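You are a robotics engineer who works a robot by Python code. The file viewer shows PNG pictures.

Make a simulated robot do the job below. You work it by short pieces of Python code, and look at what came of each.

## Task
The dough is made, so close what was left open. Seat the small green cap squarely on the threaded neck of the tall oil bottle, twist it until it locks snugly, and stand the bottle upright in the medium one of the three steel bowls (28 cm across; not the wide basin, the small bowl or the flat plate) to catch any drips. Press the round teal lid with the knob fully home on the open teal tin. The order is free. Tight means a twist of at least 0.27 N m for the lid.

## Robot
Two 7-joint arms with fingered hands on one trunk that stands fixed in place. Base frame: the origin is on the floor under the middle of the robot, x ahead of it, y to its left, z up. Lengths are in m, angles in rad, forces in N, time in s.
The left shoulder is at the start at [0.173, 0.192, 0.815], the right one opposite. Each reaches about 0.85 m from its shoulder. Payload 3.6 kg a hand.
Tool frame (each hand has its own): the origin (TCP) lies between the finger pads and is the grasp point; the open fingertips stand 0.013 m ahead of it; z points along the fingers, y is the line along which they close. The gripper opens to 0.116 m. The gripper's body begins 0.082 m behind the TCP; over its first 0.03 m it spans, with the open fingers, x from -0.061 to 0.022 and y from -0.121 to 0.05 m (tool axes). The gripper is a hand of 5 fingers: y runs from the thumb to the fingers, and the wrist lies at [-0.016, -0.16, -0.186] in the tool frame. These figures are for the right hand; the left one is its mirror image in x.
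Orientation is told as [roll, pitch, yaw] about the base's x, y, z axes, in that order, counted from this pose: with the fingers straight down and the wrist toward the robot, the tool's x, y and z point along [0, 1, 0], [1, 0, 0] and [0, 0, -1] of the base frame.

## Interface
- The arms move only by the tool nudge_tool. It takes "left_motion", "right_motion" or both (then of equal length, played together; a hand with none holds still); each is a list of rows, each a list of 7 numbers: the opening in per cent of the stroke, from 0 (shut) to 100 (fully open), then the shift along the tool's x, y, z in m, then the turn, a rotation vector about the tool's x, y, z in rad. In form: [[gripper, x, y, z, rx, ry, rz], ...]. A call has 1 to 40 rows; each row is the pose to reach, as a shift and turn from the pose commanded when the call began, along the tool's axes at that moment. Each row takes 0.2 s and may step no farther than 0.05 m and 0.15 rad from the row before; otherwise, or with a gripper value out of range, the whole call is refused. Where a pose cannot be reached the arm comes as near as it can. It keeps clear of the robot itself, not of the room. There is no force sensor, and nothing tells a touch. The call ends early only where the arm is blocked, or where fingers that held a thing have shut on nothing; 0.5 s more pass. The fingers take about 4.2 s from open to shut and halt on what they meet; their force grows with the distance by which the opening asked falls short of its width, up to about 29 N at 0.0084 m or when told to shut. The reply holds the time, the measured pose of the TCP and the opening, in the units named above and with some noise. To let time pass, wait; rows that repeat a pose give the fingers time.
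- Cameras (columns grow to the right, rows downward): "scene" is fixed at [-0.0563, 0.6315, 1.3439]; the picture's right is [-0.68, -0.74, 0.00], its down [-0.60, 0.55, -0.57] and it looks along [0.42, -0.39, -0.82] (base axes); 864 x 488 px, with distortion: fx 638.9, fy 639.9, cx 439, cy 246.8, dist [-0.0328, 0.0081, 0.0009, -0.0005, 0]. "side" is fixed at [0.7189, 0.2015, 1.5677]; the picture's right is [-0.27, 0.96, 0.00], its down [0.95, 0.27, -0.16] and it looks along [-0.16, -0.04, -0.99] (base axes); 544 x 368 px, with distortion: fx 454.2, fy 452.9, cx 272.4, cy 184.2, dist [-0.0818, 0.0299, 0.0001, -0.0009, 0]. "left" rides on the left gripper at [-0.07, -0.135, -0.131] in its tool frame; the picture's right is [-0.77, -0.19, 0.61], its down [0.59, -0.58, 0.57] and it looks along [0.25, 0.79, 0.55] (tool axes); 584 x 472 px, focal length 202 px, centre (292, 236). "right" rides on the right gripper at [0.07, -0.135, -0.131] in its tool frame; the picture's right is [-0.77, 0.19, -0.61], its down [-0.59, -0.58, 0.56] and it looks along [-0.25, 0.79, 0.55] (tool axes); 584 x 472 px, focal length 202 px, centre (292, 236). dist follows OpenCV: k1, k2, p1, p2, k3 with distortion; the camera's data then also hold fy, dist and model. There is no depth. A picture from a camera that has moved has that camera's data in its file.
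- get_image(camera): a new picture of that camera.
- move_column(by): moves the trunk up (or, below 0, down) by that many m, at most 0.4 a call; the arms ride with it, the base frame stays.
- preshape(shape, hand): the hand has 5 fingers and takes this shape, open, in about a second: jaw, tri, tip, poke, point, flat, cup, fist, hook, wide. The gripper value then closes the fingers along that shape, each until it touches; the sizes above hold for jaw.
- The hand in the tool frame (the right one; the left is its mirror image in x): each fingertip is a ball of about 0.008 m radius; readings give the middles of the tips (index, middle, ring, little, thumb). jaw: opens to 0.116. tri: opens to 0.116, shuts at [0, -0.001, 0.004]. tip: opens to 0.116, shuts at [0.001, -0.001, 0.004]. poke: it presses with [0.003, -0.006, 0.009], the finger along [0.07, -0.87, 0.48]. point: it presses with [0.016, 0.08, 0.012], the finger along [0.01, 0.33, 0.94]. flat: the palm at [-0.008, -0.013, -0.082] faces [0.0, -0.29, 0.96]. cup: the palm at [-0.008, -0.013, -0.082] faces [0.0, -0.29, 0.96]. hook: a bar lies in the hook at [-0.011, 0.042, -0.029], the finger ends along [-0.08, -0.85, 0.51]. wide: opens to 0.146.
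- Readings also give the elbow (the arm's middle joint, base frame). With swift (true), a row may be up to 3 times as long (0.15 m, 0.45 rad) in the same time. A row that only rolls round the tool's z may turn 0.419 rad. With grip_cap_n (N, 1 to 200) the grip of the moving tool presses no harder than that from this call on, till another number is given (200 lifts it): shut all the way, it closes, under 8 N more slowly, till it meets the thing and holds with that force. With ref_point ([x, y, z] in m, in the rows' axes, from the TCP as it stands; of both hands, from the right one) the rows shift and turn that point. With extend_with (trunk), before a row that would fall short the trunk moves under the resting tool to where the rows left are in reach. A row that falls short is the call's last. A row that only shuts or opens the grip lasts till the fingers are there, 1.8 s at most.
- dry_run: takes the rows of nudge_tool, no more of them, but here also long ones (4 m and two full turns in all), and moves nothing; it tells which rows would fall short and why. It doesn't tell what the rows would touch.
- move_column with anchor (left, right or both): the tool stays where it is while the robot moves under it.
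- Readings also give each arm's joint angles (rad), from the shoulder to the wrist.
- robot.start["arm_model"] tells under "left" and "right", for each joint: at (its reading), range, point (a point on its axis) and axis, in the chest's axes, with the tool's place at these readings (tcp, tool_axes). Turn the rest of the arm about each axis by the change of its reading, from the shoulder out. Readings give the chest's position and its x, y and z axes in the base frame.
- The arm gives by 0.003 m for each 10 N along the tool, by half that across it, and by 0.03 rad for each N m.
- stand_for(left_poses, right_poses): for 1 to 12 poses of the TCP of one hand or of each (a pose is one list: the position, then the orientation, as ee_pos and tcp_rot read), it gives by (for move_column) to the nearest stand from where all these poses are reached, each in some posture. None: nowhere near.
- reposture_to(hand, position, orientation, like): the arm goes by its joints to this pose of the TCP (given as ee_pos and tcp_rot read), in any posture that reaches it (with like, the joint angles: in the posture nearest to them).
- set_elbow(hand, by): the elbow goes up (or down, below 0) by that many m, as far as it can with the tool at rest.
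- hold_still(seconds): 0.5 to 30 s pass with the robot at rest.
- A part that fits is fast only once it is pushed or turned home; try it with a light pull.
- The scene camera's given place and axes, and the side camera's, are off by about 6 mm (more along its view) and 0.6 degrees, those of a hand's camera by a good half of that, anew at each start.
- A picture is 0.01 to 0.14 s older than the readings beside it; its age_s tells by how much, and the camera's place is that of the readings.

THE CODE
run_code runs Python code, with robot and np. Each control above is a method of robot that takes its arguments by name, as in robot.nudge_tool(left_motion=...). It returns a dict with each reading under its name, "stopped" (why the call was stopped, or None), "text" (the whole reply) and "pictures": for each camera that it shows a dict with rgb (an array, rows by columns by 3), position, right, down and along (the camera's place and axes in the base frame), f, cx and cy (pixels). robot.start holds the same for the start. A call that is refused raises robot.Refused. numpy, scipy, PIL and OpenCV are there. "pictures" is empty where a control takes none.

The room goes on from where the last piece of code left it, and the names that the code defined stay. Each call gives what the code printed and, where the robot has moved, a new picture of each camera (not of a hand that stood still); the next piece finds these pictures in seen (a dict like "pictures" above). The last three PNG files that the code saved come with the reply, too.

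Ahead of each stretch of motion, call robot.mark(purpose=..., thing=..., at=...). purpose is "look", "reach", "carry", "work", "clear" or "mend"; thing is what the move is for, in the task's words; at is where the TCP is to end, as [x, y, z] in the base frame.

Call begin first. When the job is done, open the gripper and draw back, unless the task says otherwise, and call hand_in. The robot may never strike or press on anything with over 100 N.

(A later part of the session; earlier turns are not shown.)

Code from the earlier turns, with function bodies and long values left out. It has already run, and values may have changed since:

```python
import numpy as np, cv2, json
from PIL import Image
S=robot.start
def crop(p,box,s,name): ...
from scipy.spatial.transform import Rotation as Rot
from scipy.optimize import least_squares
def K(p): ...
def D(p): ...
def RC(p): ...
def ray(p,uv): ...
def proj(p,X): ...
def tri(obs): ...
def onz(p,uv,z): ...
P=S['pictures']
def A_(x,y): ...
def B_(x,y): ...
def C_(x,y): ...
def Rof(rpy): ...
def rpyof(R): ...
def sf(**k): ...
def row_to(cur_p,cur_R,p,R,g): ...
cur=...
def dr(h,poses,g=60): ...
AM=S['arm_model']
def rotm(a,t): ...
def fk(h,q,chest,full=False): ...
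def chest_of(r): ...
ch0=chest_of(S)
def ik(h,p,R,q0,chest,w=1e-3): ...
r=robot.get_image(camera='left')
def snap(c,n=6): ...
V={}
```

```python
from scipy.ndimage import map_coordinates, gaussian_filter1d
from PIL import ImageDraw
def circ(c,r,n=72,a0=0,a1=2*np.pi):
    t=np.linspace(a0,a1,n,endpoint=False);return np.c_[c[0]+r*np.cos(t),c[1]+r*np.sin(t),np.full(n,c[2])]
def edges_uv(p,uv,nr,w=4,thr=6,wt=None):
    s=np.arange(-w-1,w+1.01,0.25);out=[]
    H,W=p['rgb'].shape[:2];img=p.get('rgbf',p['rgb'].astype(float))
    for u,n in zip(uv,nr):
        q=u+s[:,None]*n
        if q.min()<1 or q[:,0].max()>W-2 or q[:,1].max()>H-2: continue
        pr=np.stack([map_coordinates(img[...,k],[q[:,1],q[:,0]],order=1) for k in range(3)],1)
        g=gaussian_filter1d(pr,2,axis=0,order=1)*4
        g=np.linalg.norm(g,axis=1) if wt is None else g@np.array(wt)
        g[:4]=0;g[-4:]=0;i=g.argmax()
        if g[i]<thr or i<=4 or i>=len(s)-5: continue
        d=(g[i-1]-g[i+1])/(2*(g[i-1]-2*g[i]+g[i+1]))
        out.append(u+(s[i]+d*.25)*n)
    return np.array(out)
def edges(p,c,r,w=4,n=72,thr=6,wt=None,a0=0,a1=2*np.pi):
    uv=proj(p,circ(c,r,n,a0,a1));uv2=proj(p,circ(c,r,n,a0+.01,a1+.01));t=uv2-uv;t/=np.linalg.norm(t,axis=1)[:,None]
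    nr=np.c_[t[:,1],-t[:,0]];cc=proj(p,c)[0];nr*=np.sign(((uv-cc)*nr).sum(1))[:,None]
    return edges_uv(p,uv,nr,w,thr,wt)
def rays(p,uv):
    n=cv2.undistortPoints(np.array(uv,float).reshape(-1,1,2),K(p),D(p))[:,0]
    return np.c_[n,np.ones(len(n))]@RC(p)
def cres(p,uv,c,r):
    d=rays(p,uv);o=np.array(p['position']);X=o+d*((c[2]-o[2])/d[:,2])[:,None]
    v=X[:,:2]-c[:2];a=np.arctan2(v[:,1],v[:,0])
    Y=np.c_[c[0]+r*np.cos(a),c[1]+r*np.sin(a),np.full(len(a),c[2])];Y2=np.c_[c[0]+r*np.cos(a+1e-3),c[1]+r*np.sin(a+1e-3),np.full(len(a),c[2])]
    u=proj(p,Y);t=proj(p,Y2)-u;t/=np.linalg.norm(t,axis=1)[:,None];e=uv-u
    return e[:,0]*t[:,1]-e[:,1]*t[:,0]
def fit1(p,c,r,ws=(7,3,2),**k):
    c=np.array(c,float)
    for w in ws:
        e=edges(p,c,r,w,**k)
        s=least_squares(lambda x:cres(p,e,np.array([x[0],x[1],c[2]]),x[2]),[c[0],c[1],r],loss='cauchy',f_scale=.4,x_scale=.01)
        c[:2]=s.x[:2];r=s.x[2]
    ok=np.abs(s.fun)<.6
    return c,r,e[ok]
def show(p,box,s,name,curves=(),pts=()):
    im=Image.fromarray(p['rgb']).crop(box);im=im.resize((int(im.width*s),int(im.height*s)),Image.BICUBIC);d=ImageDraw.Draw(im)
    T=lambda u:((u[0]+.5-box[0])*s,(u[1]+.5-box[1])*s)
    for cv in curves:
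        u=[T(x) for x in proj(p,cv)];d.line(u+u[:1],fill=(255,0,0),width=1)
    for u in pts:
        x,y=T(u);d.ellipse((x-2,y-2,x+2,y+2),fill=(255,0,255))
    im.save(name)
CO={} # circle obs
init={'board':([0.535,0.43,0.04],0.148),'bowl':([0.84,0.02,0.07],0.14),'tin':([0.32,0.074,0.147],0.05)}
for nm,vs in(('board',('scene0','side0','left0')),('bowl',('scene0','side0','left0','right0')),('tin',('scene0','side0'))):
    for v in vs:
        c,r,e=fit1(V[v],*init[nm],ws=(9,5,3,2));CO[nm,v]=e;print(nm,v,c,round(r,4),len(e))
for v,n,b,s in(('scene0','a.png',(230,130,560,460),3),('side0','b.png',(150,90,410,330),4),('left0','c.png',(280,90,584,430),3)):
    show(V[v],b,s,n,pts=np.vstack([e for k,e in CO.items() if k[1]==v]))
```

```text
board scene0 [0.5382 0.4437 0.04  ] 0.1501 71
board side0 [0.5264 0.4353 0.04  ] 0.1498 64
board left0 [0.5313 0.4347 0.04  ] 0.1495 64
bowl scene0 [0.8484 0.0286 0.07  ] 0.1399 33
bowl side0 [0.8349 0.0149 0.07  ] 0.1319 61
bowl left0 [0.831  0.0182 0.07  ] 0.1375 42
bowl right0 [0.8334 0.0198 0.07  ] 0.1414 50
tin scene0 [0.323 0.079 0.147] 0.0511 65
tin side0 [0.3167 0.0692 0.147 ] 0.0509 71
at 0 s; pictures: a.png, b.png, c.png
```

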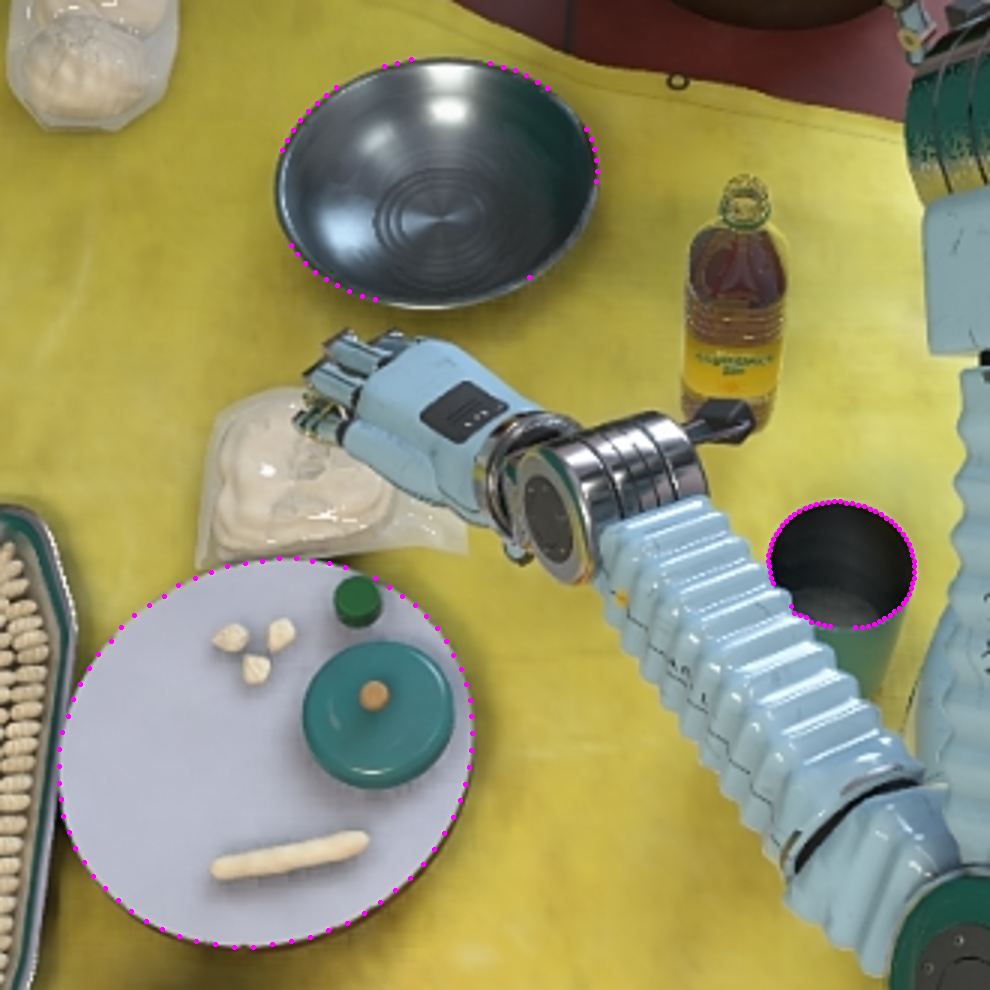

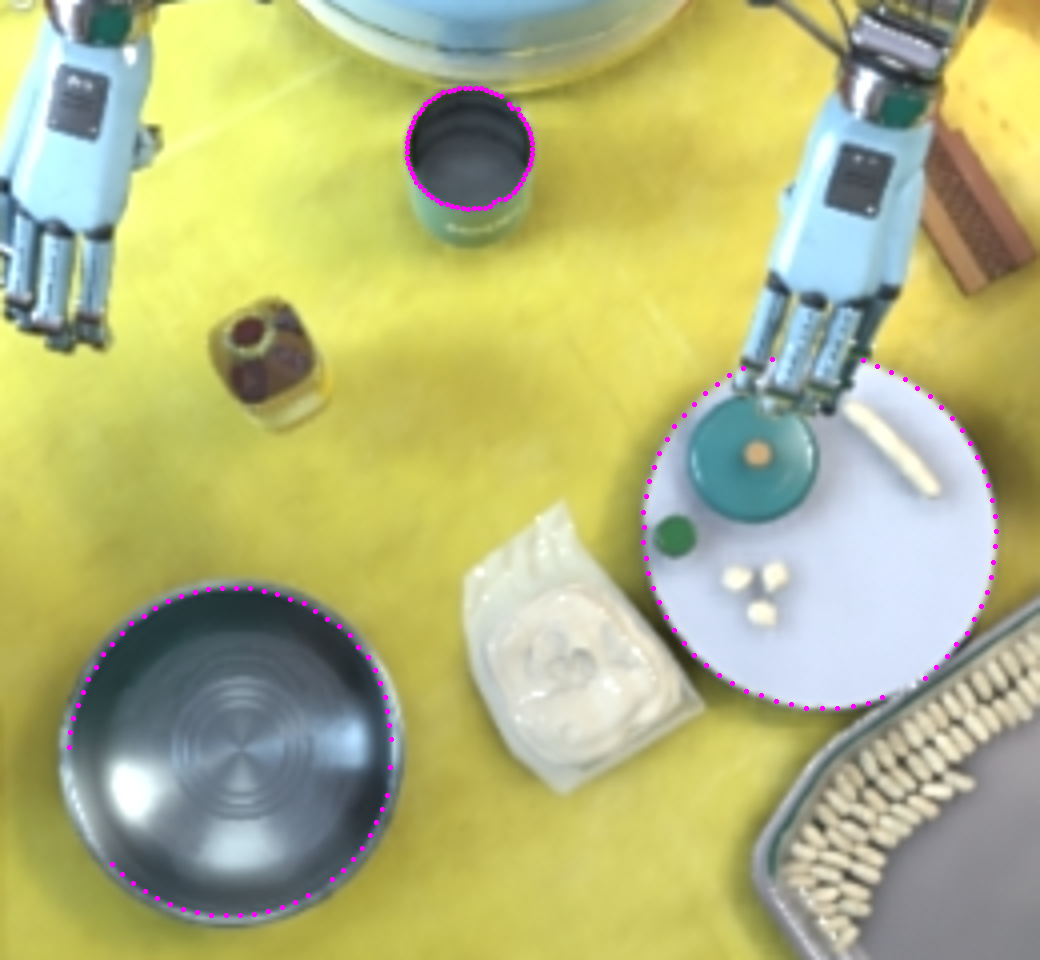

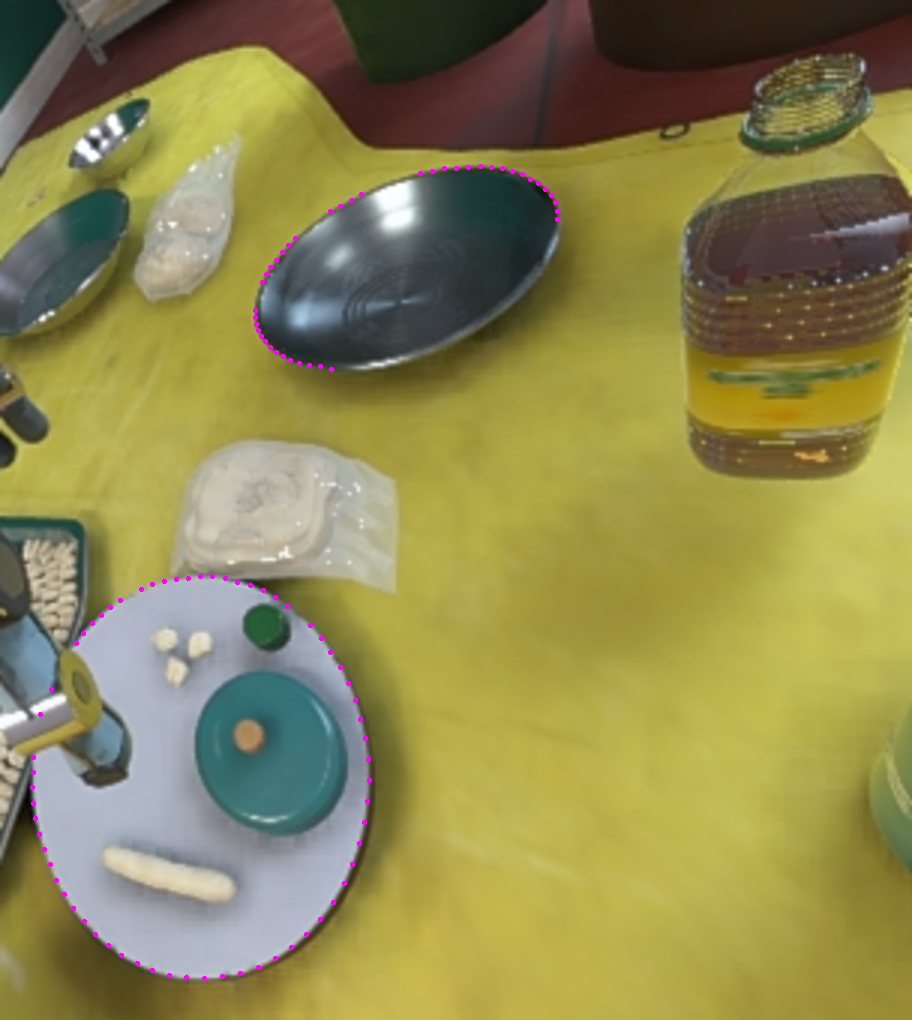

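```python
for v in ('scene0','side0','left0','right0'):
    c,r,e=fit1(V[v],*init['bowl'],ws=(9,5,3,2),wt=[.5,.5,-1]);CO['bowl',v]=e;print(v,c,r,len(e))
def U(box,s): return lambda x,y:(box[0]+x/s-.5,box[1]+y/s-.5)
a6=U((240,300),6);b9=U((300,170),9);c7=U((280,275),7);r4=U((90,170),4)
PO={}
def addp(n,sig=0.5,**k):
    for v,uv in k.items(): PO[n,v]=(np.array(uv,float),sig)
addp('knob',0.4,scene0=a6(689,369),side0=b9(355,300),left0=c7(579,421))
addp('captop',0.4,scene0=a6(654,171),side0=b9(171,484),left0=c7(613,162))
addp('d1',0.7,scene0=a6(403,255),side0=b9(308,580),left0=c7(386,197))
addp('d2',0.7,scene0=a6(502,249),side0=b9(394,576),left0=c7(466,208))
addp('d3',0.7,scene0=a6(452,319),side0=b9(365,660),left0=c7(412,271))
addp('bowlc',0.5,scene0=A_(437,218),side0=B_(242,748),left0=C_(402,302),right0=r4(443,288))
addp('eyelet',0.5,scene0=A_(678,81),left0=C_(676,130),right0=r4(703,484))
addp('bagc',0.8,scene0=a6(877,92),side0=B_(563,500),left0=c7(922,92))
addp('ring',0.8,scene0=U((440,170),5)(192,146),side0=B_(250,335),left0=C_(806,118),right0=r4(345,524))
ZP={'eyelet':(0.002,0.002),'bowlc':(0.004,0.003)}
XP={n:tri([(V[v],PO[m,v][0]) for m,v in PO if m==n])[0] for n in set(k[0] for k in PO)}
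XC={n:np.r_[c,r] for n,(c,r) in init.items()}
CAM={c:np.zeros(6) for c in('scene','side','left','right')}
VN={}
def corr(p,e=None,vn=None):
    e=CAM[p['cam']] if e is None else e
    if vn is not None: e=e+vn
    R=RC(p);u,_,vt=np.linalg.svd(R);R=u@vt;q=dict(p);q['position']=np.array(p['position'])+R.T@e[:3]
    R2=Rot.from_rotvec(e[3:]).as_matrix().T@R;q['right'],q['down'],q['along']=R2;return q
def cv_(v): return corr(V[v],vn=VN.get(v))
EXTRA=[]
def BA(verbose=True):
    cams=list(CAM);pn=list(XP);cn=list(XC);vs=sorted(set(k[1] for k in list(PO)+list(CO)));hv=[v for v in vs if V[v]['cam'] in('left','right')]
    x0=np.concatenate([CAM[c] for c in cams]+[XP[n] for n in pn]+[XC[n] for n in cn]+[VN.get(v,np.zeros(6)) for v in hv])
    def un(x):
        i=0;o=[]
        for names,k in((cams,6),(pn,3),(cn,4),(hv,6)):
            o.append({n:x[i+j*k:i+j*k+k] for j,n in enumerate(names)});i+=k*len(names)
        return o
    def f(x,rep=False):
        E,Xp,Xc,Vn=un(x);res=[]
        for c in cams:
            sg=np.array([.004,.004,.007,.007,.007,.007]) if c in('scene','side') else np.array([.0022,.0022,.0035,.004,.004,.004])
            res.append(E[c]/sg)
        for v in hv: res.append(Vn[v]/np.array([.0005]*3+[.001]*3))
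        Q={v:corr(V[v],E[V[v]['cam']],Vn.get(v)) for v in vs}
        for (n,v),(uv,sg) in PO.items():
            e=proj(Q[v],Xp[n])[0]-uv;res.append(e/sg)
            if rep and np.abs(e).max()>1.5*sg: print('  pt',n,v,e)
        for (n,v),uv in CO.items():
            e=cres(Q[v],uv,Xc[n][:3],Xc[n][3]);res.append(e/(.3*np.sqrt(max(len(uv),8)/8)))
            if rep and np.sqrt((e**2).mean())>.35: print('  circ',n,v,round(e.mean(),2),round(e.std(),2))
        for n,(z,sg) in ZP.items(): res.append([(Xp[n][2]-z)/sg])
        for g in EXTRA: res.append(np.atleast_1d(g(Xp,Xc)))
        return np.concatenate(res)
    s=least_squares(f,x0,x_scale=.003,loss='soft_l1',f_scale=2,max_nfev=25)
    E,Xp,Xc,Vn=un(s.x);CAM.update(E);XP.update(Xp);XC.update(Xc);VN.update(Vn)
    sd=un(np.sqrt(np.diag(np.linalg.pinv(s.jac.T@s.jac))))
    if verbose:
        f(s.x,True);print('cost',s.cost)
        for d,e in zip((E,Xp,Xc),sd):
            for n in d: print(n,d[n],'+-',e[n])
BA()
```

```text
scene0 [0.8472 0.0283 0.07  ] 0.14031939744078856 72
side0 [0.8356 0.0154 0.07  ] 0.14022241145008185 72
left0 [0.8294 0.0185 0.07  ] 0.13772547824869946 69
right0 [0.8329 0.0201 0.07  ] 0.1412867117279115 71
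  pt d1 scene0 [ 2.4316 -0.4798]
  pt d1 side0 [6.5732 6.495 ]
  pt d2 side0 [-8.6885 -0.2875]
  pt d3 scene0 [-2.5446  0.2674]
  pt d3 side0 [ 0.5698 -3.9134]
  pt d3 left0 [ 2.6707 -1.6458]
  pt bowlc scene0 [1.4429 0.2455]
cost 106.03770459923885
scene [ 0.      0.0009 -0.0007 -0.0025  0.0101  0.0046] +- [0.0033 0.003  0.0044 0.0021 0.0025 0.0031]
side [-0.0005  0.0002 -0.0008 -0.0002  0.0005 -0.0013] +- [0.0036 0.0037 0.0045 0.0029 0.0026 0.0031]
left [-0.0002  0.0012 -0.0041 -0.0025 -0.001  -0.001 ] +- [0.0018 0.0019 0.0027 0.0027 0.0027 0.0025]
right [ 0.0001 -0.0002  0.0092 -0.0075 -0.0008 -0.0021] +- [0.0019 0.0019 0.0032 0.0037 0.003  0.0035]
ring [ 0.5276 -0.0384  0.2532] +- [0.0031 0.0021 0.0027]
d1 [0.6012 0.403  0.0552] +- [0.0062 0.0031 0.0079]
knob [0.4846 0.3643 0.0822] +- [0.003  0.0022 0.0032]
bowlc [0.8375 0.015  0.0035] +- [0.0037 0.0026 0.0025]
bagc [0.558  0.22   0.0081] +- [0.0037 0.0025 0.0053]
captop [0.5659 0.3185 0.058 ] +- [0.0032 0.0022 0.0033]
d3 [0.5929 0.408  0.0166] +- [0.0061 0.0033 0.0082]
eyelet [ 0.814  -0.2571  0.003 ] +- [0.0038 0.0033 0.002 ]
d2 [0.5828 0.379  0.0517] +- [0.0036 0.0026 0.0048]
board [0.5265 0.4359 0.0404 0.1497] +- [0.0031 0.0023 0.0028 0.0006]
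bowl [0.837  0.0151 0.0612 0.1408] +- [0.0037 0.0024 0.0025 0.0006]
tin [0.3135 0.0679 0.1347 0.0515] +- [0.0028 0.0021 0.0029 0.0003]
at 0 s; pictures: none, as the robot has not moved
```

```python
addp('d2',0.7,side0=b9(308,580));addp('d3',0.7,side0=b9(394,576));addp('d1',0.7,side0=b9(365,660))
BA()
def rsq(c,a,rc,yaw,z,n=8):
    pts=[]
    for k in range(4):
        t0=k*np.pi/2;cc=(a-rc)*np.sqrt(2)*np.array([np.cos(t0+np.pi/4),np.sin(t0+np.pi/4)])
        for t in np.linspace(t0,t0+np.pi/2,n): pts.append(cc+rc*np.array([np.cos(t),np.sin(t)]))
    pts=np.array(pts)@np.array([[np.cos(yaw),np.sin(yaw)],[-np.sin(yaw),np.cos(yaw)]])
    return np.c_[pts+c[:2],np.full(len(pts),z)]
b=XP['ring']
cur_=[rsq(b,.038,.018,.78,z) for z in(0.005,0.1,0.2)]+[circ(b,.019),circ(b+[0,0,.02],.0155)]
show(cv_('left0'),(490,95,584,265),6,'a.png',cur_)
show(cv_('right0'),(105,270,210,380),9,'b.png',cur_)
show(cv_('side0'),(190,100,300,210),9,'c.png',cur_+[circ(XC['tin'][:3]*[1,1,0],.052)])
```

```text
pt bowlc scene0 [1.4367 0.247 ]
cost 30.00277151958962
scene [-0.0002  0.001  -0.0006 -0.0025  0.0102  0.0044] +- [0.0033 0.003  0.0044 0.0021 0.0025 0.0031]
side [-0.0005  0.     -0.0008 -0.0003  0.0005 -0.0013] +- [0.0036 0.0037 0.0045 0.0029 0.0026 0.0031]
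left [-0.0002  0.0012 -0.0042 -0.0026 -0.0011 -0.001 ] +- [0.0018 0.0018 0.0027 0.0027 0.0027 0.0025]
right [ 0.0001 -0.0002  0.0092 -0.0074 -0.0008 -0.0021] +- [0.0019 0.0019 0.0032 0.0037 0.003  0.0035]
ring [ 0.5276 -0.0384  0.2532] +- [0.0031 0.0021 0.0027]
d1 [0.6086 0.4059 0.0455] +- [0.0036 0.0025 0.0043]
knob [0.4846 0.3643 0.0822] +- [0.003  0.0022 0.0032]
bowlc [0.8375 0.015  0.0035] +- [0.0038 0.0026 0.0025]
bagc [0.558 0.22  0.008] +- [0.0037 0.0025 0.0053]
captop [0.5659 0.3185 0.058 ] +- [0.0032 0.0022 0.0033]
d3 [0.5756 0.4081 0.0454] +- [0.0035 0.0025 0.0043]
eyelet [ 0.814  -0.2571  0.003 ] +- [0.0038 0.0033 0.002 ]
d2 [0.5854 0.3775 0.0468] +- [0.0035 0.0025 0.0043]
board [0.5265 0.4359 0.0404 0.1497] +- [0.0031 0.0023 0.0028 0.0006]
bowl [0.837  0.0151 0.0612 0.1408] +- [0.0037 0.0024 0.0025 0.0006]
tin [0.3136 0.0679 0.1348 0.0515] +- [0.0028 0.0021 0.0029 0.0003]
at 0 s; pictures: a.png, b.png, c.png
```

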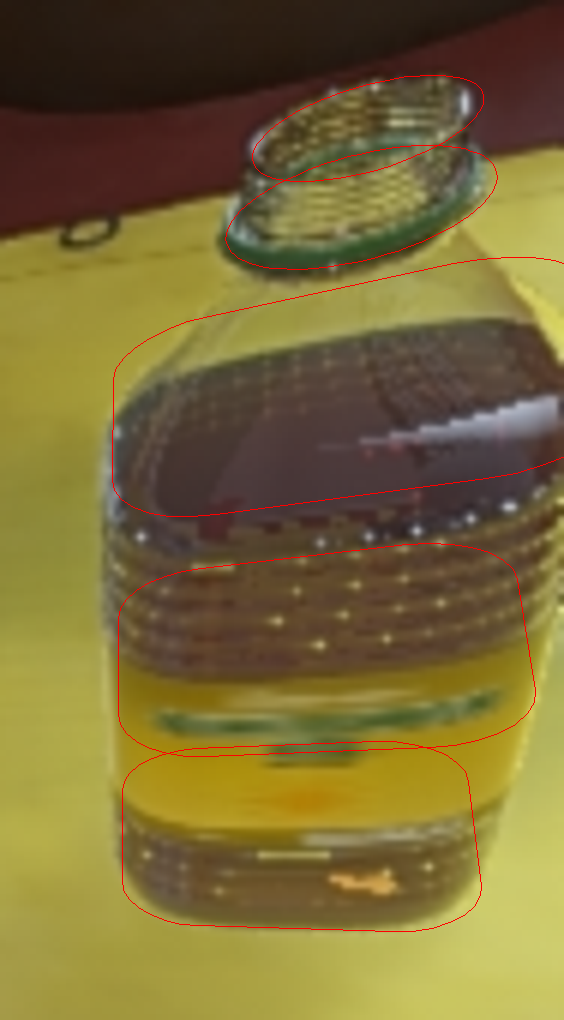

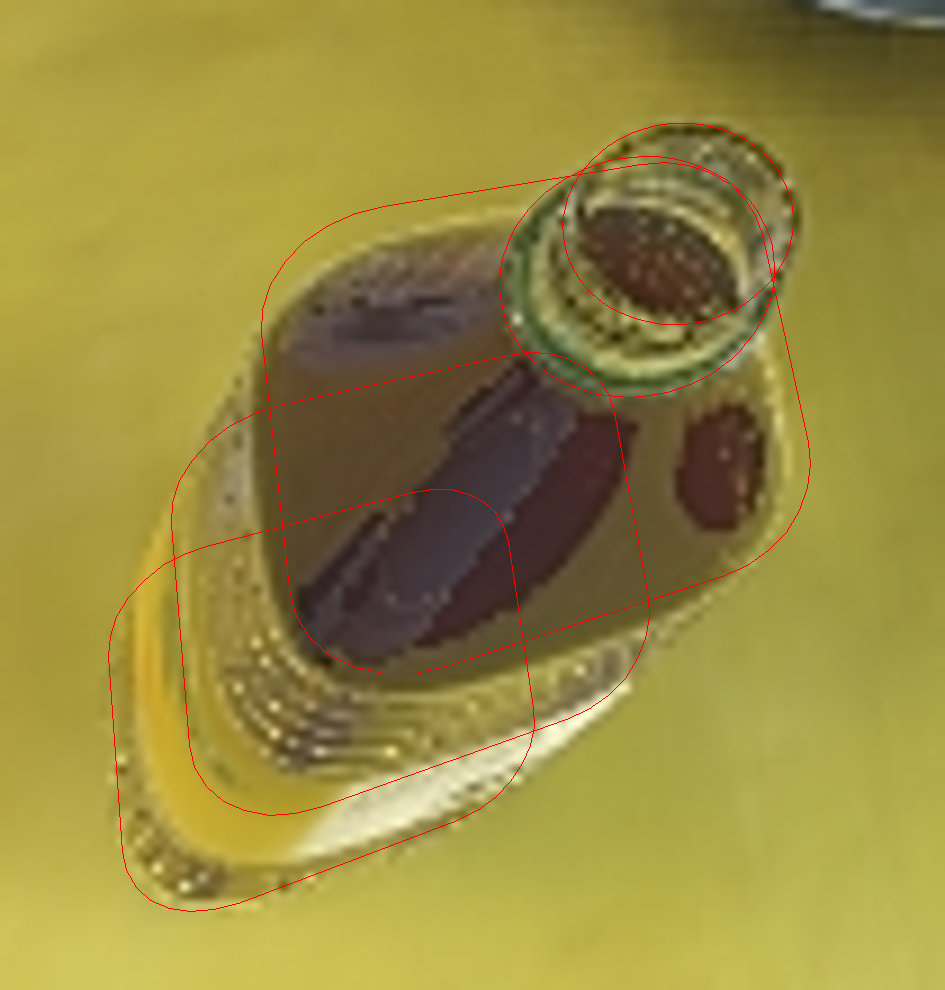

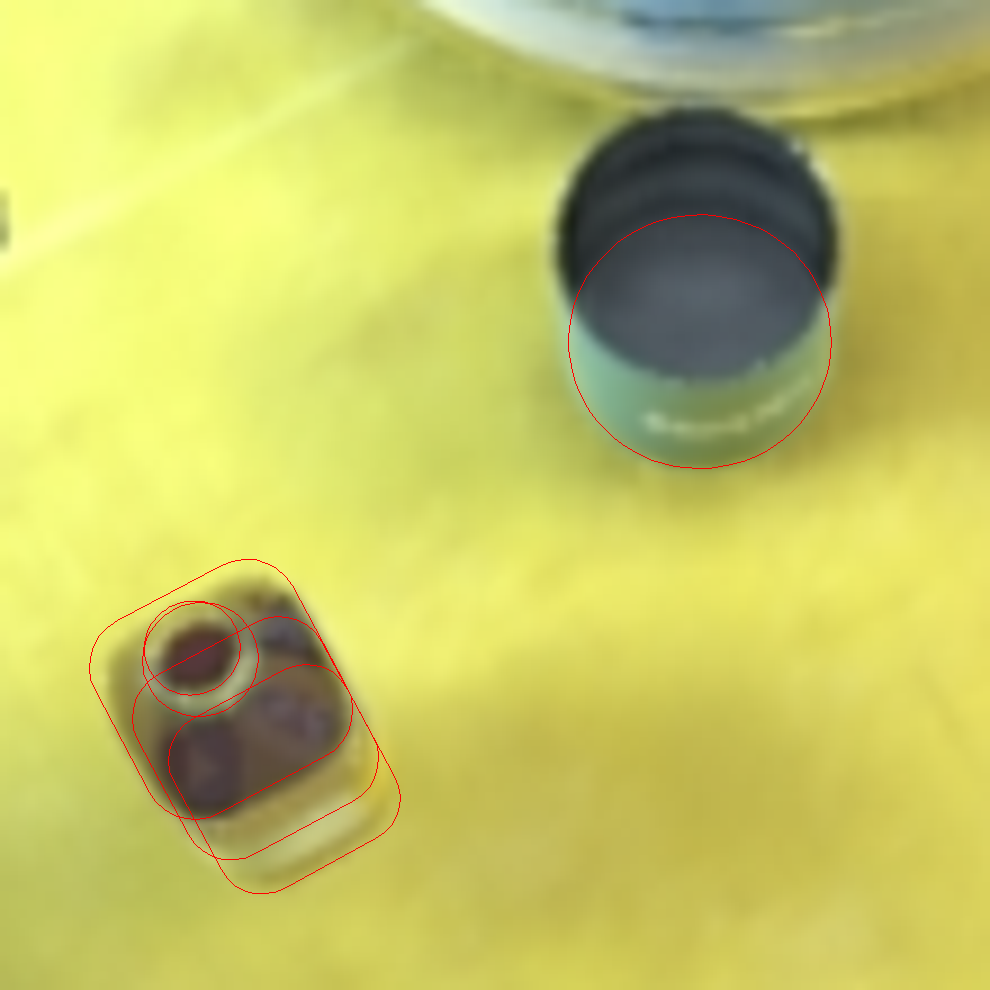

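```python
robot.mark(purpose='reach',thing='small green cap',at=[0.566,0.3185,0.055])
r=robot.move_column(by=-0.014);print(r['text'])
r=robot.preshape(shape='tri',hand='left');print(r['text'])
L=r
```

```text
time: 1.3
left_ee_pos: [0.4282, 0.3193, 0.3919]
left_tcp_rot: [0.001, 0.001, 0.001]
left_finger_gap: 0.1159
left_shape: jaw
left_fingertips: [[-0.0085, 0.0658, 0.0048], [0.0104, 0.0657, 0.005], [0.0279, 0.0659, -0.0002], [0.0436, 0.0661, -0.0196], [0.0, -0.066, 0.0045]]
left_joint angles: [-0.316, 0.611, 0.239, 2.372, 0.372, -0.644, 0.346]
left_elbow: [-0.0115, 0.3755, 0.6363]
right_ee_pos: [0.5148, -0.1068, 0.4185]
right_tcp_rot: [0.003, -0.001, -0.001]
right_finger_gap: 0.1159
right_shape: jaw
right_fingertips: [[0.0095, 0.0662, 0.0046], [-0.0108, 0.0657, 0.0056], [-0.0279, 0.0656, -0.0002], [-0.0434, 0.0662, -0.0197], [0.0008, -0.067, 0.0038]]
right_joint angles: [0.26, 0.202, -0.319, 2.435, -0.302, -1.292, 0.421]
right_elbow: [0.1165, -0.2393, 0.4953]
trunk travel left (down, up): [0.0, 0.762]
chest position: [0.1677, -0.0005, 0.8098]
chest axes: [[0.83, 0.0002, -0.5578], [0.0001, 1.0, 0.0005], [0.5578, -0.0005, 0.83]]
time: 2.2
left_ee_pos: [0.428, 0.3193, 0.3919]
left_tcp_rot: [0.001, 0.001, 0.001]
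left_finger_gap: 0.1068
left_shape: tri
left_fingertips: [[-0.0094, 0.0663, 0.005], [0.0104, 0.0657, 0.005], [0.0264, -0.0249, -0.0466], [0.0378, -0.0283, -0.053], [0.0, -0.066, 0.0045]]
left_joint angles: [-0.316, 0.611, 0.239, 2.372, 0.372, -0.644, 0.346]
left_elbow: [-0.0155, 0.3751, 0.6343]
right_ee_pos: [0.5145, -0.1068, 0.4181]
right_tcp_rot: [0.003, -0.001, -0.001]
right_finger_gap: 0.1159
right_shape: jaw
right_fingertips: [[0.0095, 0.0662, 0.0046], [-0.0108, 0.0657, 0.0056], [-0.0279, 0.0656, -0.0002], [-0.0434, 0.0662, -0.0197], [0.0008, -0.067, 0.0038]]
right_joint angles: [0.26, 0.202, -0.319, 2.435, -0.302, -1.292, 0.421]
right_elbow: [0.1158, -0.2433, 0.4944]
trunk travel left (down, up): [0.0, 0.762]
chest position: [0.1676, -0.0006, 0.8098]
chest axes: [[0.83, 0.0003, -0.5578], [0.0001, 1.0, 0.0006], [0.5578, -0.0005, 0.83]]
at 2 s; pictures: scene, right, left, side
```

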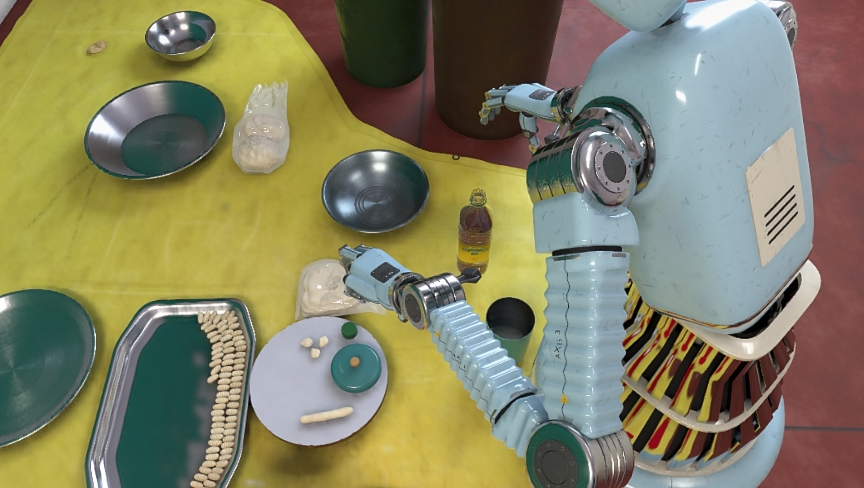

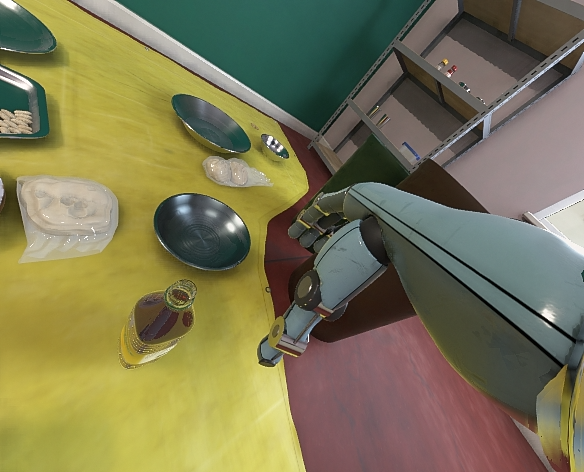

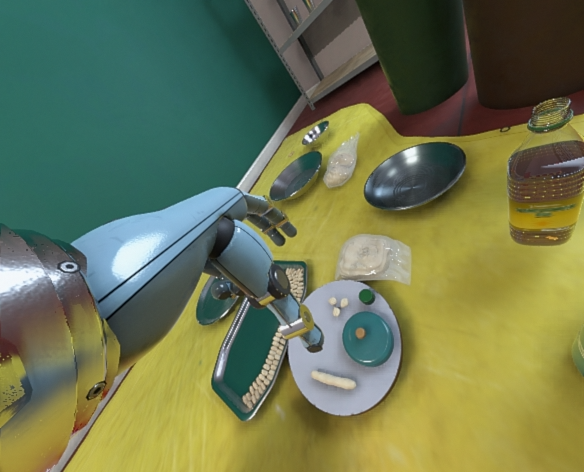

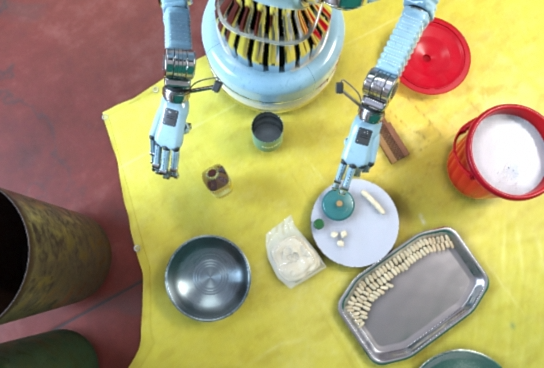

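```python
from scipy.interpolate import PchipInterpolator, CubicSpline
MOUNT={'left':np.array([-0.07,-0.135,-0.131]),'right':np.array([0.07,-0.135,-0.131])}
def meas(r,h): return np.array(r[h+'_ee_pos']),Rof(r[h+'_tcp_rot'])
for h in('left','right'):
    p,R=meas(L,h);print(h,p,'cam-derived',seen[h]['position']-R@MOUNT[h],'fk',fk(h,L[h+'_joint angles'],chest_of(L))[0], R.T@(seen[h]['position']-p))
    p,R=meas(S,h);print(h,p,'cam-derived',P[h]['position']-R@MOUNT[h],'fk',fk(h,S[h+'_joint angles'],chest_of(S))[0], R.T@(P[h]['position']-p))
ch=chest_of(L)
cur={h:meas(L,h) for h in('left','right')};G={'left':100,'right':100}
def path(h,wps,n,ease=True,ts=None):
    """wps: list of (p,R,g); returns n poses along a smooth curve from the commanded pose"""
    W=[(cur[h][0],cur[h][1],G[h])]+[(np.array(p,float),R,g) for p,R,g in wps]
    if ts is None:
        d=[max(np.linalg.norm(b[0]-a[0])/.05,Rot.from_matrix(a[1].T@b[1]).magnitude()/.15,1e-3) for a,b in zip(W,W[1:])]
        t=np.r_[0,np.cumsum(d)]/sum(d)
    else: t=np.r_[0,ts]
    u=np.arange(1,n+1)/n
    if ease:
        a=.25;u=np.where(u<a,u*u/(2*a),np.where(u>1-a,(1-a)-(1-u)**2/(2*a),u-a/2))/(1-a)
    u=np.clip(u,0,1)
    fp=PchipInterpolator(t,np.array([w[0] for w in W]));out=[]
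    for s in u:
        i=min(np.searchsorted(t,s,side='right')-1,len(W)-2);k=(s-t[i])/(t[i+1]-t[i])
        R=W[i][1]@Rot.from_rotvec(k*Rot.from_matrix(W[i][1].T@W[i+1][1]).as_rotvec()).as_matrix()
        out.append((fp(s),R,float(W[i][2]+k*(W[i+1][2]-W[i][2]))))
    return out
def rows_of(h,ps): return [[float(x) for x in row_to(*cur[h],p,R,min(100,max(0,g)))] for p,R,g in ps]
def dry(**k):
    r=robot.dry_run(**{h+'_motion':rows_of(h,ps) for h,ps in k.items()});print(r['text'])
LOG=[]
def rep(r,hs=('left','right')):
    print('t',r['time'],'stopped',r['stopped'])
    for h in hs:
        p,R=meas(r,h);print(' ',h,p,r[h+'_tcp_rot'],'err mm',np.round((p-cur[h][0])*1e3,1),'mrad',np.round(Rot.from_matrix(R@cur[h][1].T).as_rotvec()*1e3,1),'gap',r[h+'_finger_gap'])
        print('    tips',r[h+'_fingertips']);print('    q',r[h+'_joint angles'],'elbow',r[h+'_elbow'])
def go(left=None,right=None,quiet=False,**kw):
    global L
    k={h:ps for h,ps in(('left',left),('right',right)) if ps is not None}
    r=robot.nudge_tool(**{h+'_motion':rows_of(h,ps) for h,ps in k.items()},**kw)
    for h,ps in k.items(): cur[h]=(np.array(ps[-1][0]),ps[-1][1]);G[h]=ps[-1][2]
    L=r;LOG.append(({h:cur[h] for h in cur},{a:b for a,b in r.items() if a!='pictures'}))
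    extra=[x for x in r['text'].split('\n') if not x.startswith(('time','left_','right_','trunk travel','chest '))]
    if extra: print(extra)
    if not quiet or r['stopped']: rep(r,list(k))
    return r
def Rside(az,th):
    a=np.array([np.cos(az),np.sin(az),0]);up=np.array([0,0,1.]);z=a*np.cos(th)-up*np.sin(th);x=a*np.sin(th)+up*np.cos(th)
    return np.c_[x,np.cross(z,x),z]
Rg=Rside(0.76,0.62);bg=np.array([0.529,-0.037,0.15])+0.004*np.array([np.cos(.76),np.sin(.76),0])
cap=XP['captop'].copy();Rc=Rof([0,0,0.42])
pl=path('left',[(cap+[-0.004,0,0.06],Rc,50),([cap[0],cap[1],0.054],Rc,50)],20)
pr=path('right',[(bg-0.11*Rg[:,2],Rg,100),(bg,Rg,100)],20)
dry(left=pl,right=pr)
for z in(0.056,0.054,0.052,0.05):
    for pit in(0,0.05,0.1):
        print(z,pit,dr('left',[([cap[0],cap[1],z],Rof([0,pit,0.42]))])[:100],ik('left',np.array([cap[0],cap[1],z]),Rof([0,pit,.42]),np.array([.9,.25,0,.5,0,-.3,0]),ch)[0][3])
```

```text
left [0.428  0.3193 0.3919] cam-derived [0.429  0.3172 0.391 ] fk [0.4297 0.3171 0.3904] [-0.0721 -0.134  -0.1301]
left [0.4295 0.3166 0.4055] cam-derived [0.4289 0.3172 0.4037] fk [0.4297 0.317  0.4032] [-0.0694 -0.1356 -0.1292]
right [ 0.5145 -0.1068  0.4181] cam-derived [ 0.5153 -0.1075  0.4184] fk [ 0.5161 -0.1074  0.4167] [ 0.0693 -0.1342 -0.1313]
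right [ 0.5167 -0.1067  0.4321] cam-derived [ 0.5157 -0.1071  0.4325] fk [ 0.5159 -0.1067  0.4289] [ 0.0696 -0.136  -0.1314]
right hand would fall short: row 14, 15, 16, 17, 18, 19, 20 (row 14: joint 7 at its end (1 is at the shoulder); short by 0.006 m and 0.035 rad; another posture of the arm reaches the last pose; with extend_with the robot looks for a place from which the rows are in reach)
left fingertips at the last pose, as now bent (base frame): [[0.632, 0.333, 0.048], [0.624, 0.352, 0.048], [0.533, 0.329, 0.1], [0.526, 0.338, 0.11], [0.507, 0.289, 0.049]]
right fingertips at the last pose, as now bent (base frame): [[0.585, -0.076, 0.153], [0.577, -0.084, 0.138], [0.566, -0.094, 0.126], [0.547, -0.112, 0.124], [0.489, 0.016, 0.146]]
0.056 0 every row is in reach 0.48491768097631627
0.056 0.05 every row is in reach 0.5552201400410892
0.056 0.1 every row is in reach 0.6009484175645589
0.054 0 every row is in reach 0.440343013616294
0.054 0.05 every row is in reach 0.5204182326369594
0.054 0.1 every row is in reach 0.5706716462298507
0.052 0 every row is in reach 0.38601689377464316
0.052 0.05 every row is in reach 0.4814969544187386
0.052 0.1 every row is in reach 0.5377397256257881
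0.05 0 every row is in reach 0.3096521917713469
0.05 0.05 every row is in reach 0.43653297393779333
0.05 0.1 every row is in reach 0.5013105021124236
at 2 s; pictures: scene, side
```

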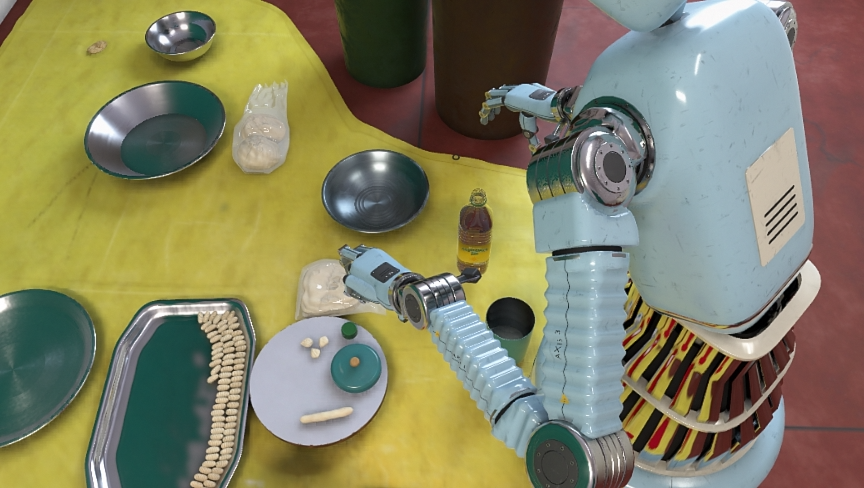

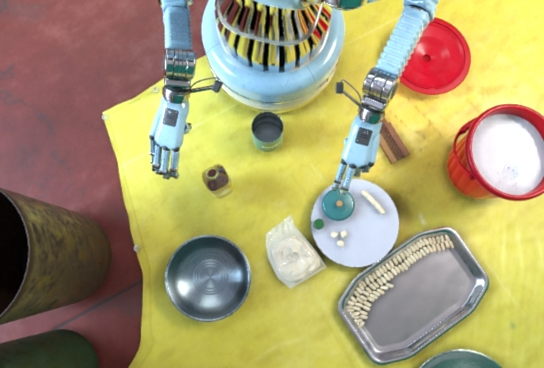

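```python
# exact tool pose from the hand camera's data
def ortho(R):
    u,_,vt=np.linalg.svd(R);return u@vt
Mx=np.diag([-1,1,1.])
Cs=[]
for r_,pp in((S,P),(L,seen if 'left' in seen else None)):
    if pp is None: pp={h:robot.get_image(camera=h)['pictures'][h] for h in('left','right')}
    for h in('left','right'):
        C=meas(r_,h)[1].T@RC(pp[h]).T
        if h=='left': C=Mx@C@Mx
        Cs.append(C)
Cr=ortho(np.mean(Cs,0));CT={'right':Cr,'left':Mx@Cr@Mx};print(Cr.T)
def tool_from(p,h):
    R=ortho(RC(p).T)@CT[h].T;return np.array(p['position'])-R@MOUNT[h],R
def exact(h): return tool_from(robot.get_image(camera=h)['pictures'][h],h)
for h in cur:
    cur[h]=exact(h);print(h,cur[h][0],rpyof(cur[h][1]))
q=np.array(L['right_joint angles'])
pr=path('right',[(bg-0.11*Rg[:,2],Rg,100),(bg,Rg,100)],20)
for p,R,g in pr:
    q,e1,e2=ik('right',p,R,q,ch);print(q,round(e1,4),fk('right',q,ch,True)[2][3])
for s3 in(-.9,-.6,-.3,0,.3):
    q,e1,e2=ik('right',bg,Rg,np.array([.4,0,s3,.9,0,.5,0]),ch);print(q,e1,fk('right',q,ch,True)[2][[3,5]].ravel())
```

```text
[[-0.7683  0.1871 -0.6121]
 [-0.5905 -0.5762  0.5651]
 [-0.247   0.7956  0.5532]]
left [0.4293 0.317  0.3912] [ 0.0001 -0.0009  0.0007]
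right [ 0.5152 -0.1074  0.4183] [ 0.0031 -0.0001  0.0001]
[ 0.2477  0.2012 -0.3189  2.4401 -0.302  -1.2804  0.4286] 0.0 [ 0.111  -0.2412  0.4949]
[ 0.215   0.1948 -0.3202  2.4339 -0.3136 -1.2336  0.4566] 0.0 [ 0.1004 -0.2402  0.4977]
[ 0.163   0.1828 -0.3211  2.42   -0.3329 -1.1544  0.5039] 0.0 [ 0.0838 -0.2378  0.5028]
[ 0.096   0.162  -0.3191  2.3932 -0.3595 -1.0425  0.57  ] 0.0 [ 0.0628 -0.2328  0.5104]
[ 0.0207  0.1268 -0.31    2.3474 -0.3929 -0.8982  0.6536] 0.0 [ 0.0399 -0.2232  0.5203]
[-0.0479  0.0753 -0.2906  2.2835 -0.4275 -0.7391  0.7414] 0.0 [ 0.0201 -0.2082  0.5304]
[-0.1003  0.0105 -0.2603  2.2079 -0.4568 -0.5819  0.8203] 0.0 [ 0.0064 -0.1889  0.5389]
[-0.1361 -0.0653 -0.2183  2.1222 -0.4769 -0.4273  0.8863] 0.0 [-0.0012 -0.1664  0.5457]
[-0.1539 -0.1467 -0.1647  2.0276 -0.4835 -0.277   0.9368] 0.0 [-0.0026 -0.1427  0.5503]
[-0.1526 -0.2259 -0.1012  1.9248 -0.4741 -0.1335  0.9725] 0.0 [ 0.0018 -0.1203  0.5526]
[-0.1317 -0.2956 -0.0299  1.814  -0.4495  0.0015  0.9968] 0.0 [ 0.0108 -0.1015  0.5524]
[-0.0925 -0.3511  0.0464  1.6948 -0.4118  0.1281  1.0141] 0.0 [ 0.0231 -0.0872  0.5498]
[-0.0371 -0.3902  0.1251  1.5657 -0.3635  0.2485  1.0278] 0.0 [ 0.0379 -0.0777  0.5448]
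[ 0.0296 -0.4014  0.1883  1.4243 -0.2642  0.3629  1.0088] 0.0 [ 0.0535 -0.0756  0.5372]
[ 0.1095 -0.4014  0.2449  1.2912 -0.2208  0.4414  0.9816] 0.0 [ 0.0721 -0.076   0.5282]
[ 0.2242 -0.4014  0.2989  1.1418 -0.1594  0.5001  0.8958] 0.0 [ 0.1002 -0.0749  0.5179]
[ 0.3448 -0.4014  0.3668  0.9884 -0.1257  0.5626  0.8318] 0.0 [ 0.1306 -0.0731  0.5104]
[ 0.4454 -0.3909  0.4229  0.8509 -0.0983  0.6222  0.7858] 0.0 [ 0.1566 -0.0738  0.5056]
[ 0.5119 -0.3773  0.4575  0.7522 -0.0786  0.6673  0.759 ] 0.0 [ 0.1743 -0.0757  0.503 ]
[ 0.5354 -0.3712  0.4692  0.7154 -0.0716  0.6846  0.7505] 0.0 [ 0.1807 -0.0766  0.5022]
[ 0.4974 -0.1744 -0.1209  0.7126  0.7266  0.7549  0.4396] 6.0738225313109186e-06 [ 0.178  -0.1205  0.4887  0.3048 -0.0292  0.2451]
[ 0.4948 -0.2066 -0.0314  0.7124  0.6071  0.7334  0.4801] 6.244137243632109e-06 [ 0.1766 -0.1134  0.4905  0.3048 -0.0292  0.2451]
[ 0.4952 -0.2372  0.0549  0.7124  0.4899  0.7161  0.5227] 6.103832078466038e-06 [ 0.1759 -0.1067  0.4924  0.3048 -0.0292  0.2451]
[ 0.4983 -0.2666  0.1396  0.7126  0.3739  0.7027  0.5673] 5.6254561309679465e-06 [ 0.1759 -0.1001  0.4943  0.3048 -0.0292  0.2451]
[ 0.5041 -0.2952  0.2245  0.713   0.2575  0.6929  0.6138] 4.79455534435025e-06 [ 0.1764 -0.0938  0.4963  0.3048 -0.0292  0.2451]
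at 2 s; pictures: none, as the robot has not moved
```

```python
q0=np.array(L['right_joint angles']);pre=bg-0.10*Rg[:,2]
hand_ax=np.array([0.016,0.16,0.186]);hand_ax/=np.linalg.norm(hand_ax)
def dtxt(h,ps):
    try: return robot.dry_run(**{h+'_motion':rows_of(h,ps)})['text'].split('\n')[0]
    except Exception as e: return 'ERR '+str(e)
for q2 in(-0.2,-0.1,0,0.1,0.2,0.3):
    qq=np.array([.1,q2,-.3,1.3,.8,.5,.3])
    for i in range(12):
        qq[1]=q2;qq,e1,e2=ik('right',pre,Rg,qq,ch)
    ps=[(*fk('right',q0+(qq-q0)*s,ch),100) for s in np.linspace(0,1,16)[1:]]
    ps+=[(pre+(bg-pre)*s,Rg,100) for s in(.33,.66,1)]
    print(qq,fk('right',qq,ch,True)[2][3],dtxt('right',ps)[:130])
print(np.array([p for p,R,g in ps]))
```

```text
[ 0.0745 -0.1583 -0.1218  1.3321  0.662   0.477   0.3666] [ 0.0566 -0.1392  0.5155] right hand would fall short: row 14, 15, 16, 17, 18 (row 14: joint 7 at its end (1 is at the shoulder); short by 0.015 m and 0.052
[ 0.0841 -0.0997 -0.198   1.3328  0.8252  0.5202  0.268 ] [ 0.0581 -0.155   0.5122] right hand would fall short: row 14, 15, 16, 17, 18 (row 14: joint 7 at its end (1 is at the shoulder); short by 0.025 m and 0.087
[ 0.101  -0.0314 -0.287   1.334   0.9921  0.58    0.1786] [ 0.062  -0.1734  0.5086] right hand would fall short: row 13, 14, 15, 16, 17, 18 (row 13: joint 7 at its end (1 is at the shoulder); short by 0.004 m and 0
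[ 0.1275  0.0457 -0.3895  1.3359  1.156   0.6573  0.106 ] [ 0.0692 -0.1942  0.5049] right hand would fall short: row 13, 14, 15, 16, 17, 18 (row 13: joint 7 at its end (1 is at the shoulder); short by 0.022 m and 0
[ 0.1647  0.127  -0.5026  1.3384  1.309   0.7487  0.0558] [ 0.0803 -0.2158  0.5015] right hand would fall short: row 12, 13, 14, 15, 16, 17, 18 (row 12: joint 7 at its end (1 is at the shoulder); short by 0.007 m a
[ 0.212   0.2063 -0.6218  1.3413  1.4467  0.8477  0.0284] [ 0.0952 -0.2365  0.4987] right hand would fall short: row 11 (row 11: the arm would meet the robot's body; short by 0.008 m and 0.035 rad; another posture 
[[ 0.5184 -0.0644  0.4014]
 [ 0.5164 -0.0241  0.3899]
 [ 0.5118  0.0119  0.3823]
 [ 0.5064  0.0423  0.3779]
 [ 0.5018  0.0661  0.3759]
 [ 0.4991  0.0825  0.3746]
 [ 0.4989  0.0912  0.3724]
 [ 0.5012  0.0921  0.3675]
 [ 0.5051  0.0853  0.3586]
 [ 0.5093  0.0712  0.3445]
 [ 0.5121  0.0501  0.325 ]
 [ 0.5117  0.0226  0.3002]
 [ 0.506  -0.0105  0.2713]
 [ 0.4934 -0.0485  0.2398]
 [ 0.4729 -0.0903  0.2081]
 [ 0.4924 -0.0718  0.1889]
 [ 0.5118 -0.0533  0.1698]
 [ 0.5319 -0.0342  0.15  ]]
at 2 s; pictures: scene, side
```

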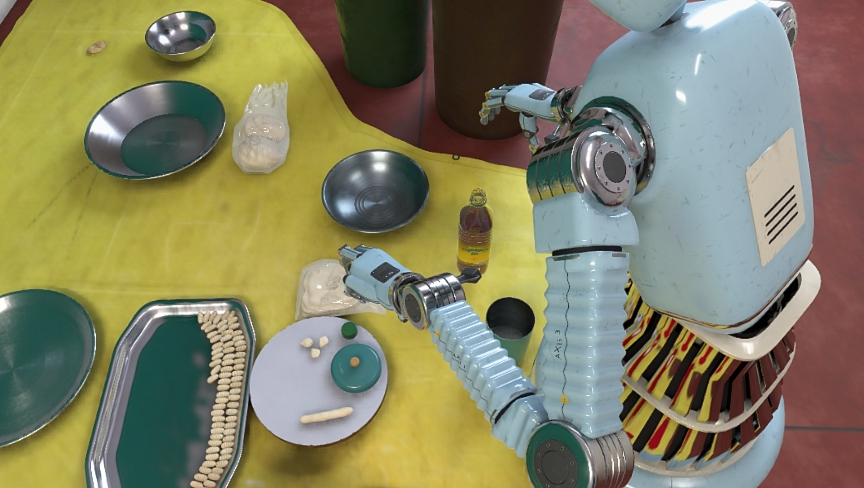

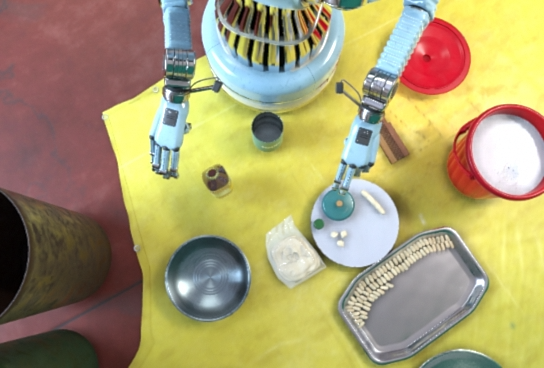

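```python
def rpath(dy,zm=0.29,th=0.8,n=22):
    return path('right',[([0.478,-0.10,zm],Rside(0.76+dy,th),100),(pre,Rside(0.76+dy*.3,0.62),100),(bg,Rg,100)],n)
for zm,th in((0.29,0.8),(0.29,0.62)):
  for dy in np.arange(0.1,0.95,0.1):
    print(zm,th,round(dy,2),dtxt('right',rpath(dy,zm,th))[10:150])
```

```text
0.29 0.8 0.1  would fall short: row 16, 17, 18, 19, 20, 21, 22 (row 16: joint 7 at its end (1 is at the shoulder); short by 0.012 m and 0.035 rad; anothe
0.29 0.8 0.2  would fall short: row 16, 17, 18, 19, 20, 21, 22 (row 16: joint 7 at its end (1 is at the shoulder); short by 0.017 m and 0.052 rad; anothe
0.29 0.8 0.3  would fall short: row 16, 17, 18, 19, 20, 21, 22 (row 16: joint 7 at its end (1 is at the shoulder); short by 0.019 m and 0.07 rad; another
0.29 0.8 0.4  would fall short: row 16, 17, 18, 19, 20, 21, 22 (row 16: joint 7 at its end (1 is at the shoulder); short by 0.021 m and 0.087 rad; anothe
0.29 0.8 0.5  would fall short: row 15, 16, 17, 18, 19, 20, 21, 22 (row 15: joint 7 at its end (1 is at the shoulder); short by 0.004 m and 0.017 rad; an
0.29 0.8 0.6  would fall short: row 15, 16, 17, 18, 19, 20, 21, 22 (row 15: joint 7 at its end (1 is at the shoulder); short by 0.008 m and 0.035 rad; an
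0.29 0.8 0.7  would fall short: row 15 (row 15: the arm would meet the robot's body; short by 0.011 m and 0.07 rad; another posture of the arm reaches th
0.29 0.8 0.8  would fall short: row 17 (row 17: the arm would meet the robot's body; short by 0.019 m and 0.087 rad; another posture of the arm reaches t
0.29 0.8 0.9  would fall short: row 18 (row 18: the arm would meet the robot's body; short by 0.009 m and 0.017 rad; another posture of the arm reaches t
0.29 0.62 0.1  would fall short: row 16, 17, 18, 19, 20, 21, 22 (row 16: joint 7 at its end (1 is at the shoulder); short by 0.022 m and 0.017 rad; anothe
0.29 0.62 0.2  would fall short: row 16, 17, 18, 19, 20, 21, 22 (row 16: joint 7 at its end (1 is at the shoulder); short by 0.03 m and 0.052 rad; another
0.29 0.62 0.3  would fall short: row 15, 16, 17, 18, 19, 20, 21, 22 (row 15: joint 7 at its end (1 is at the shoulder); short by 0.004 m and 0.017 rad; an
0.29 0.62 0.4  would fall short: row 15, 16, 17, 18, 19, 20, 21, 22 (row 15: joint 7 at its end (1 is at the shoulder); short by 0.017 m and 0.052 rad; an
0.29 0.62 0.5  would fall short: row 15 (row 15: the arm would meet the robot's body; short by 0.02 m and 0.087 rad; another posture of the arm reaches th
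0.29 0.62 0.6  would fall short: row 15 (row 15: the arm would meet the robot's body; short by 0.004 m and 0.017 rad; another posture of the arm reaches t
0.29 0.62 0.7  would fall short: row 16 (row 16: the arm would meet the robot's body; short by 0.009 m and 0.052 rad; another posture of the arm reaches t
0.29 0.62 0.8 is in reach
0.29 0.62 0.9 is in reach
at 2 s; pictures: scene, side
```

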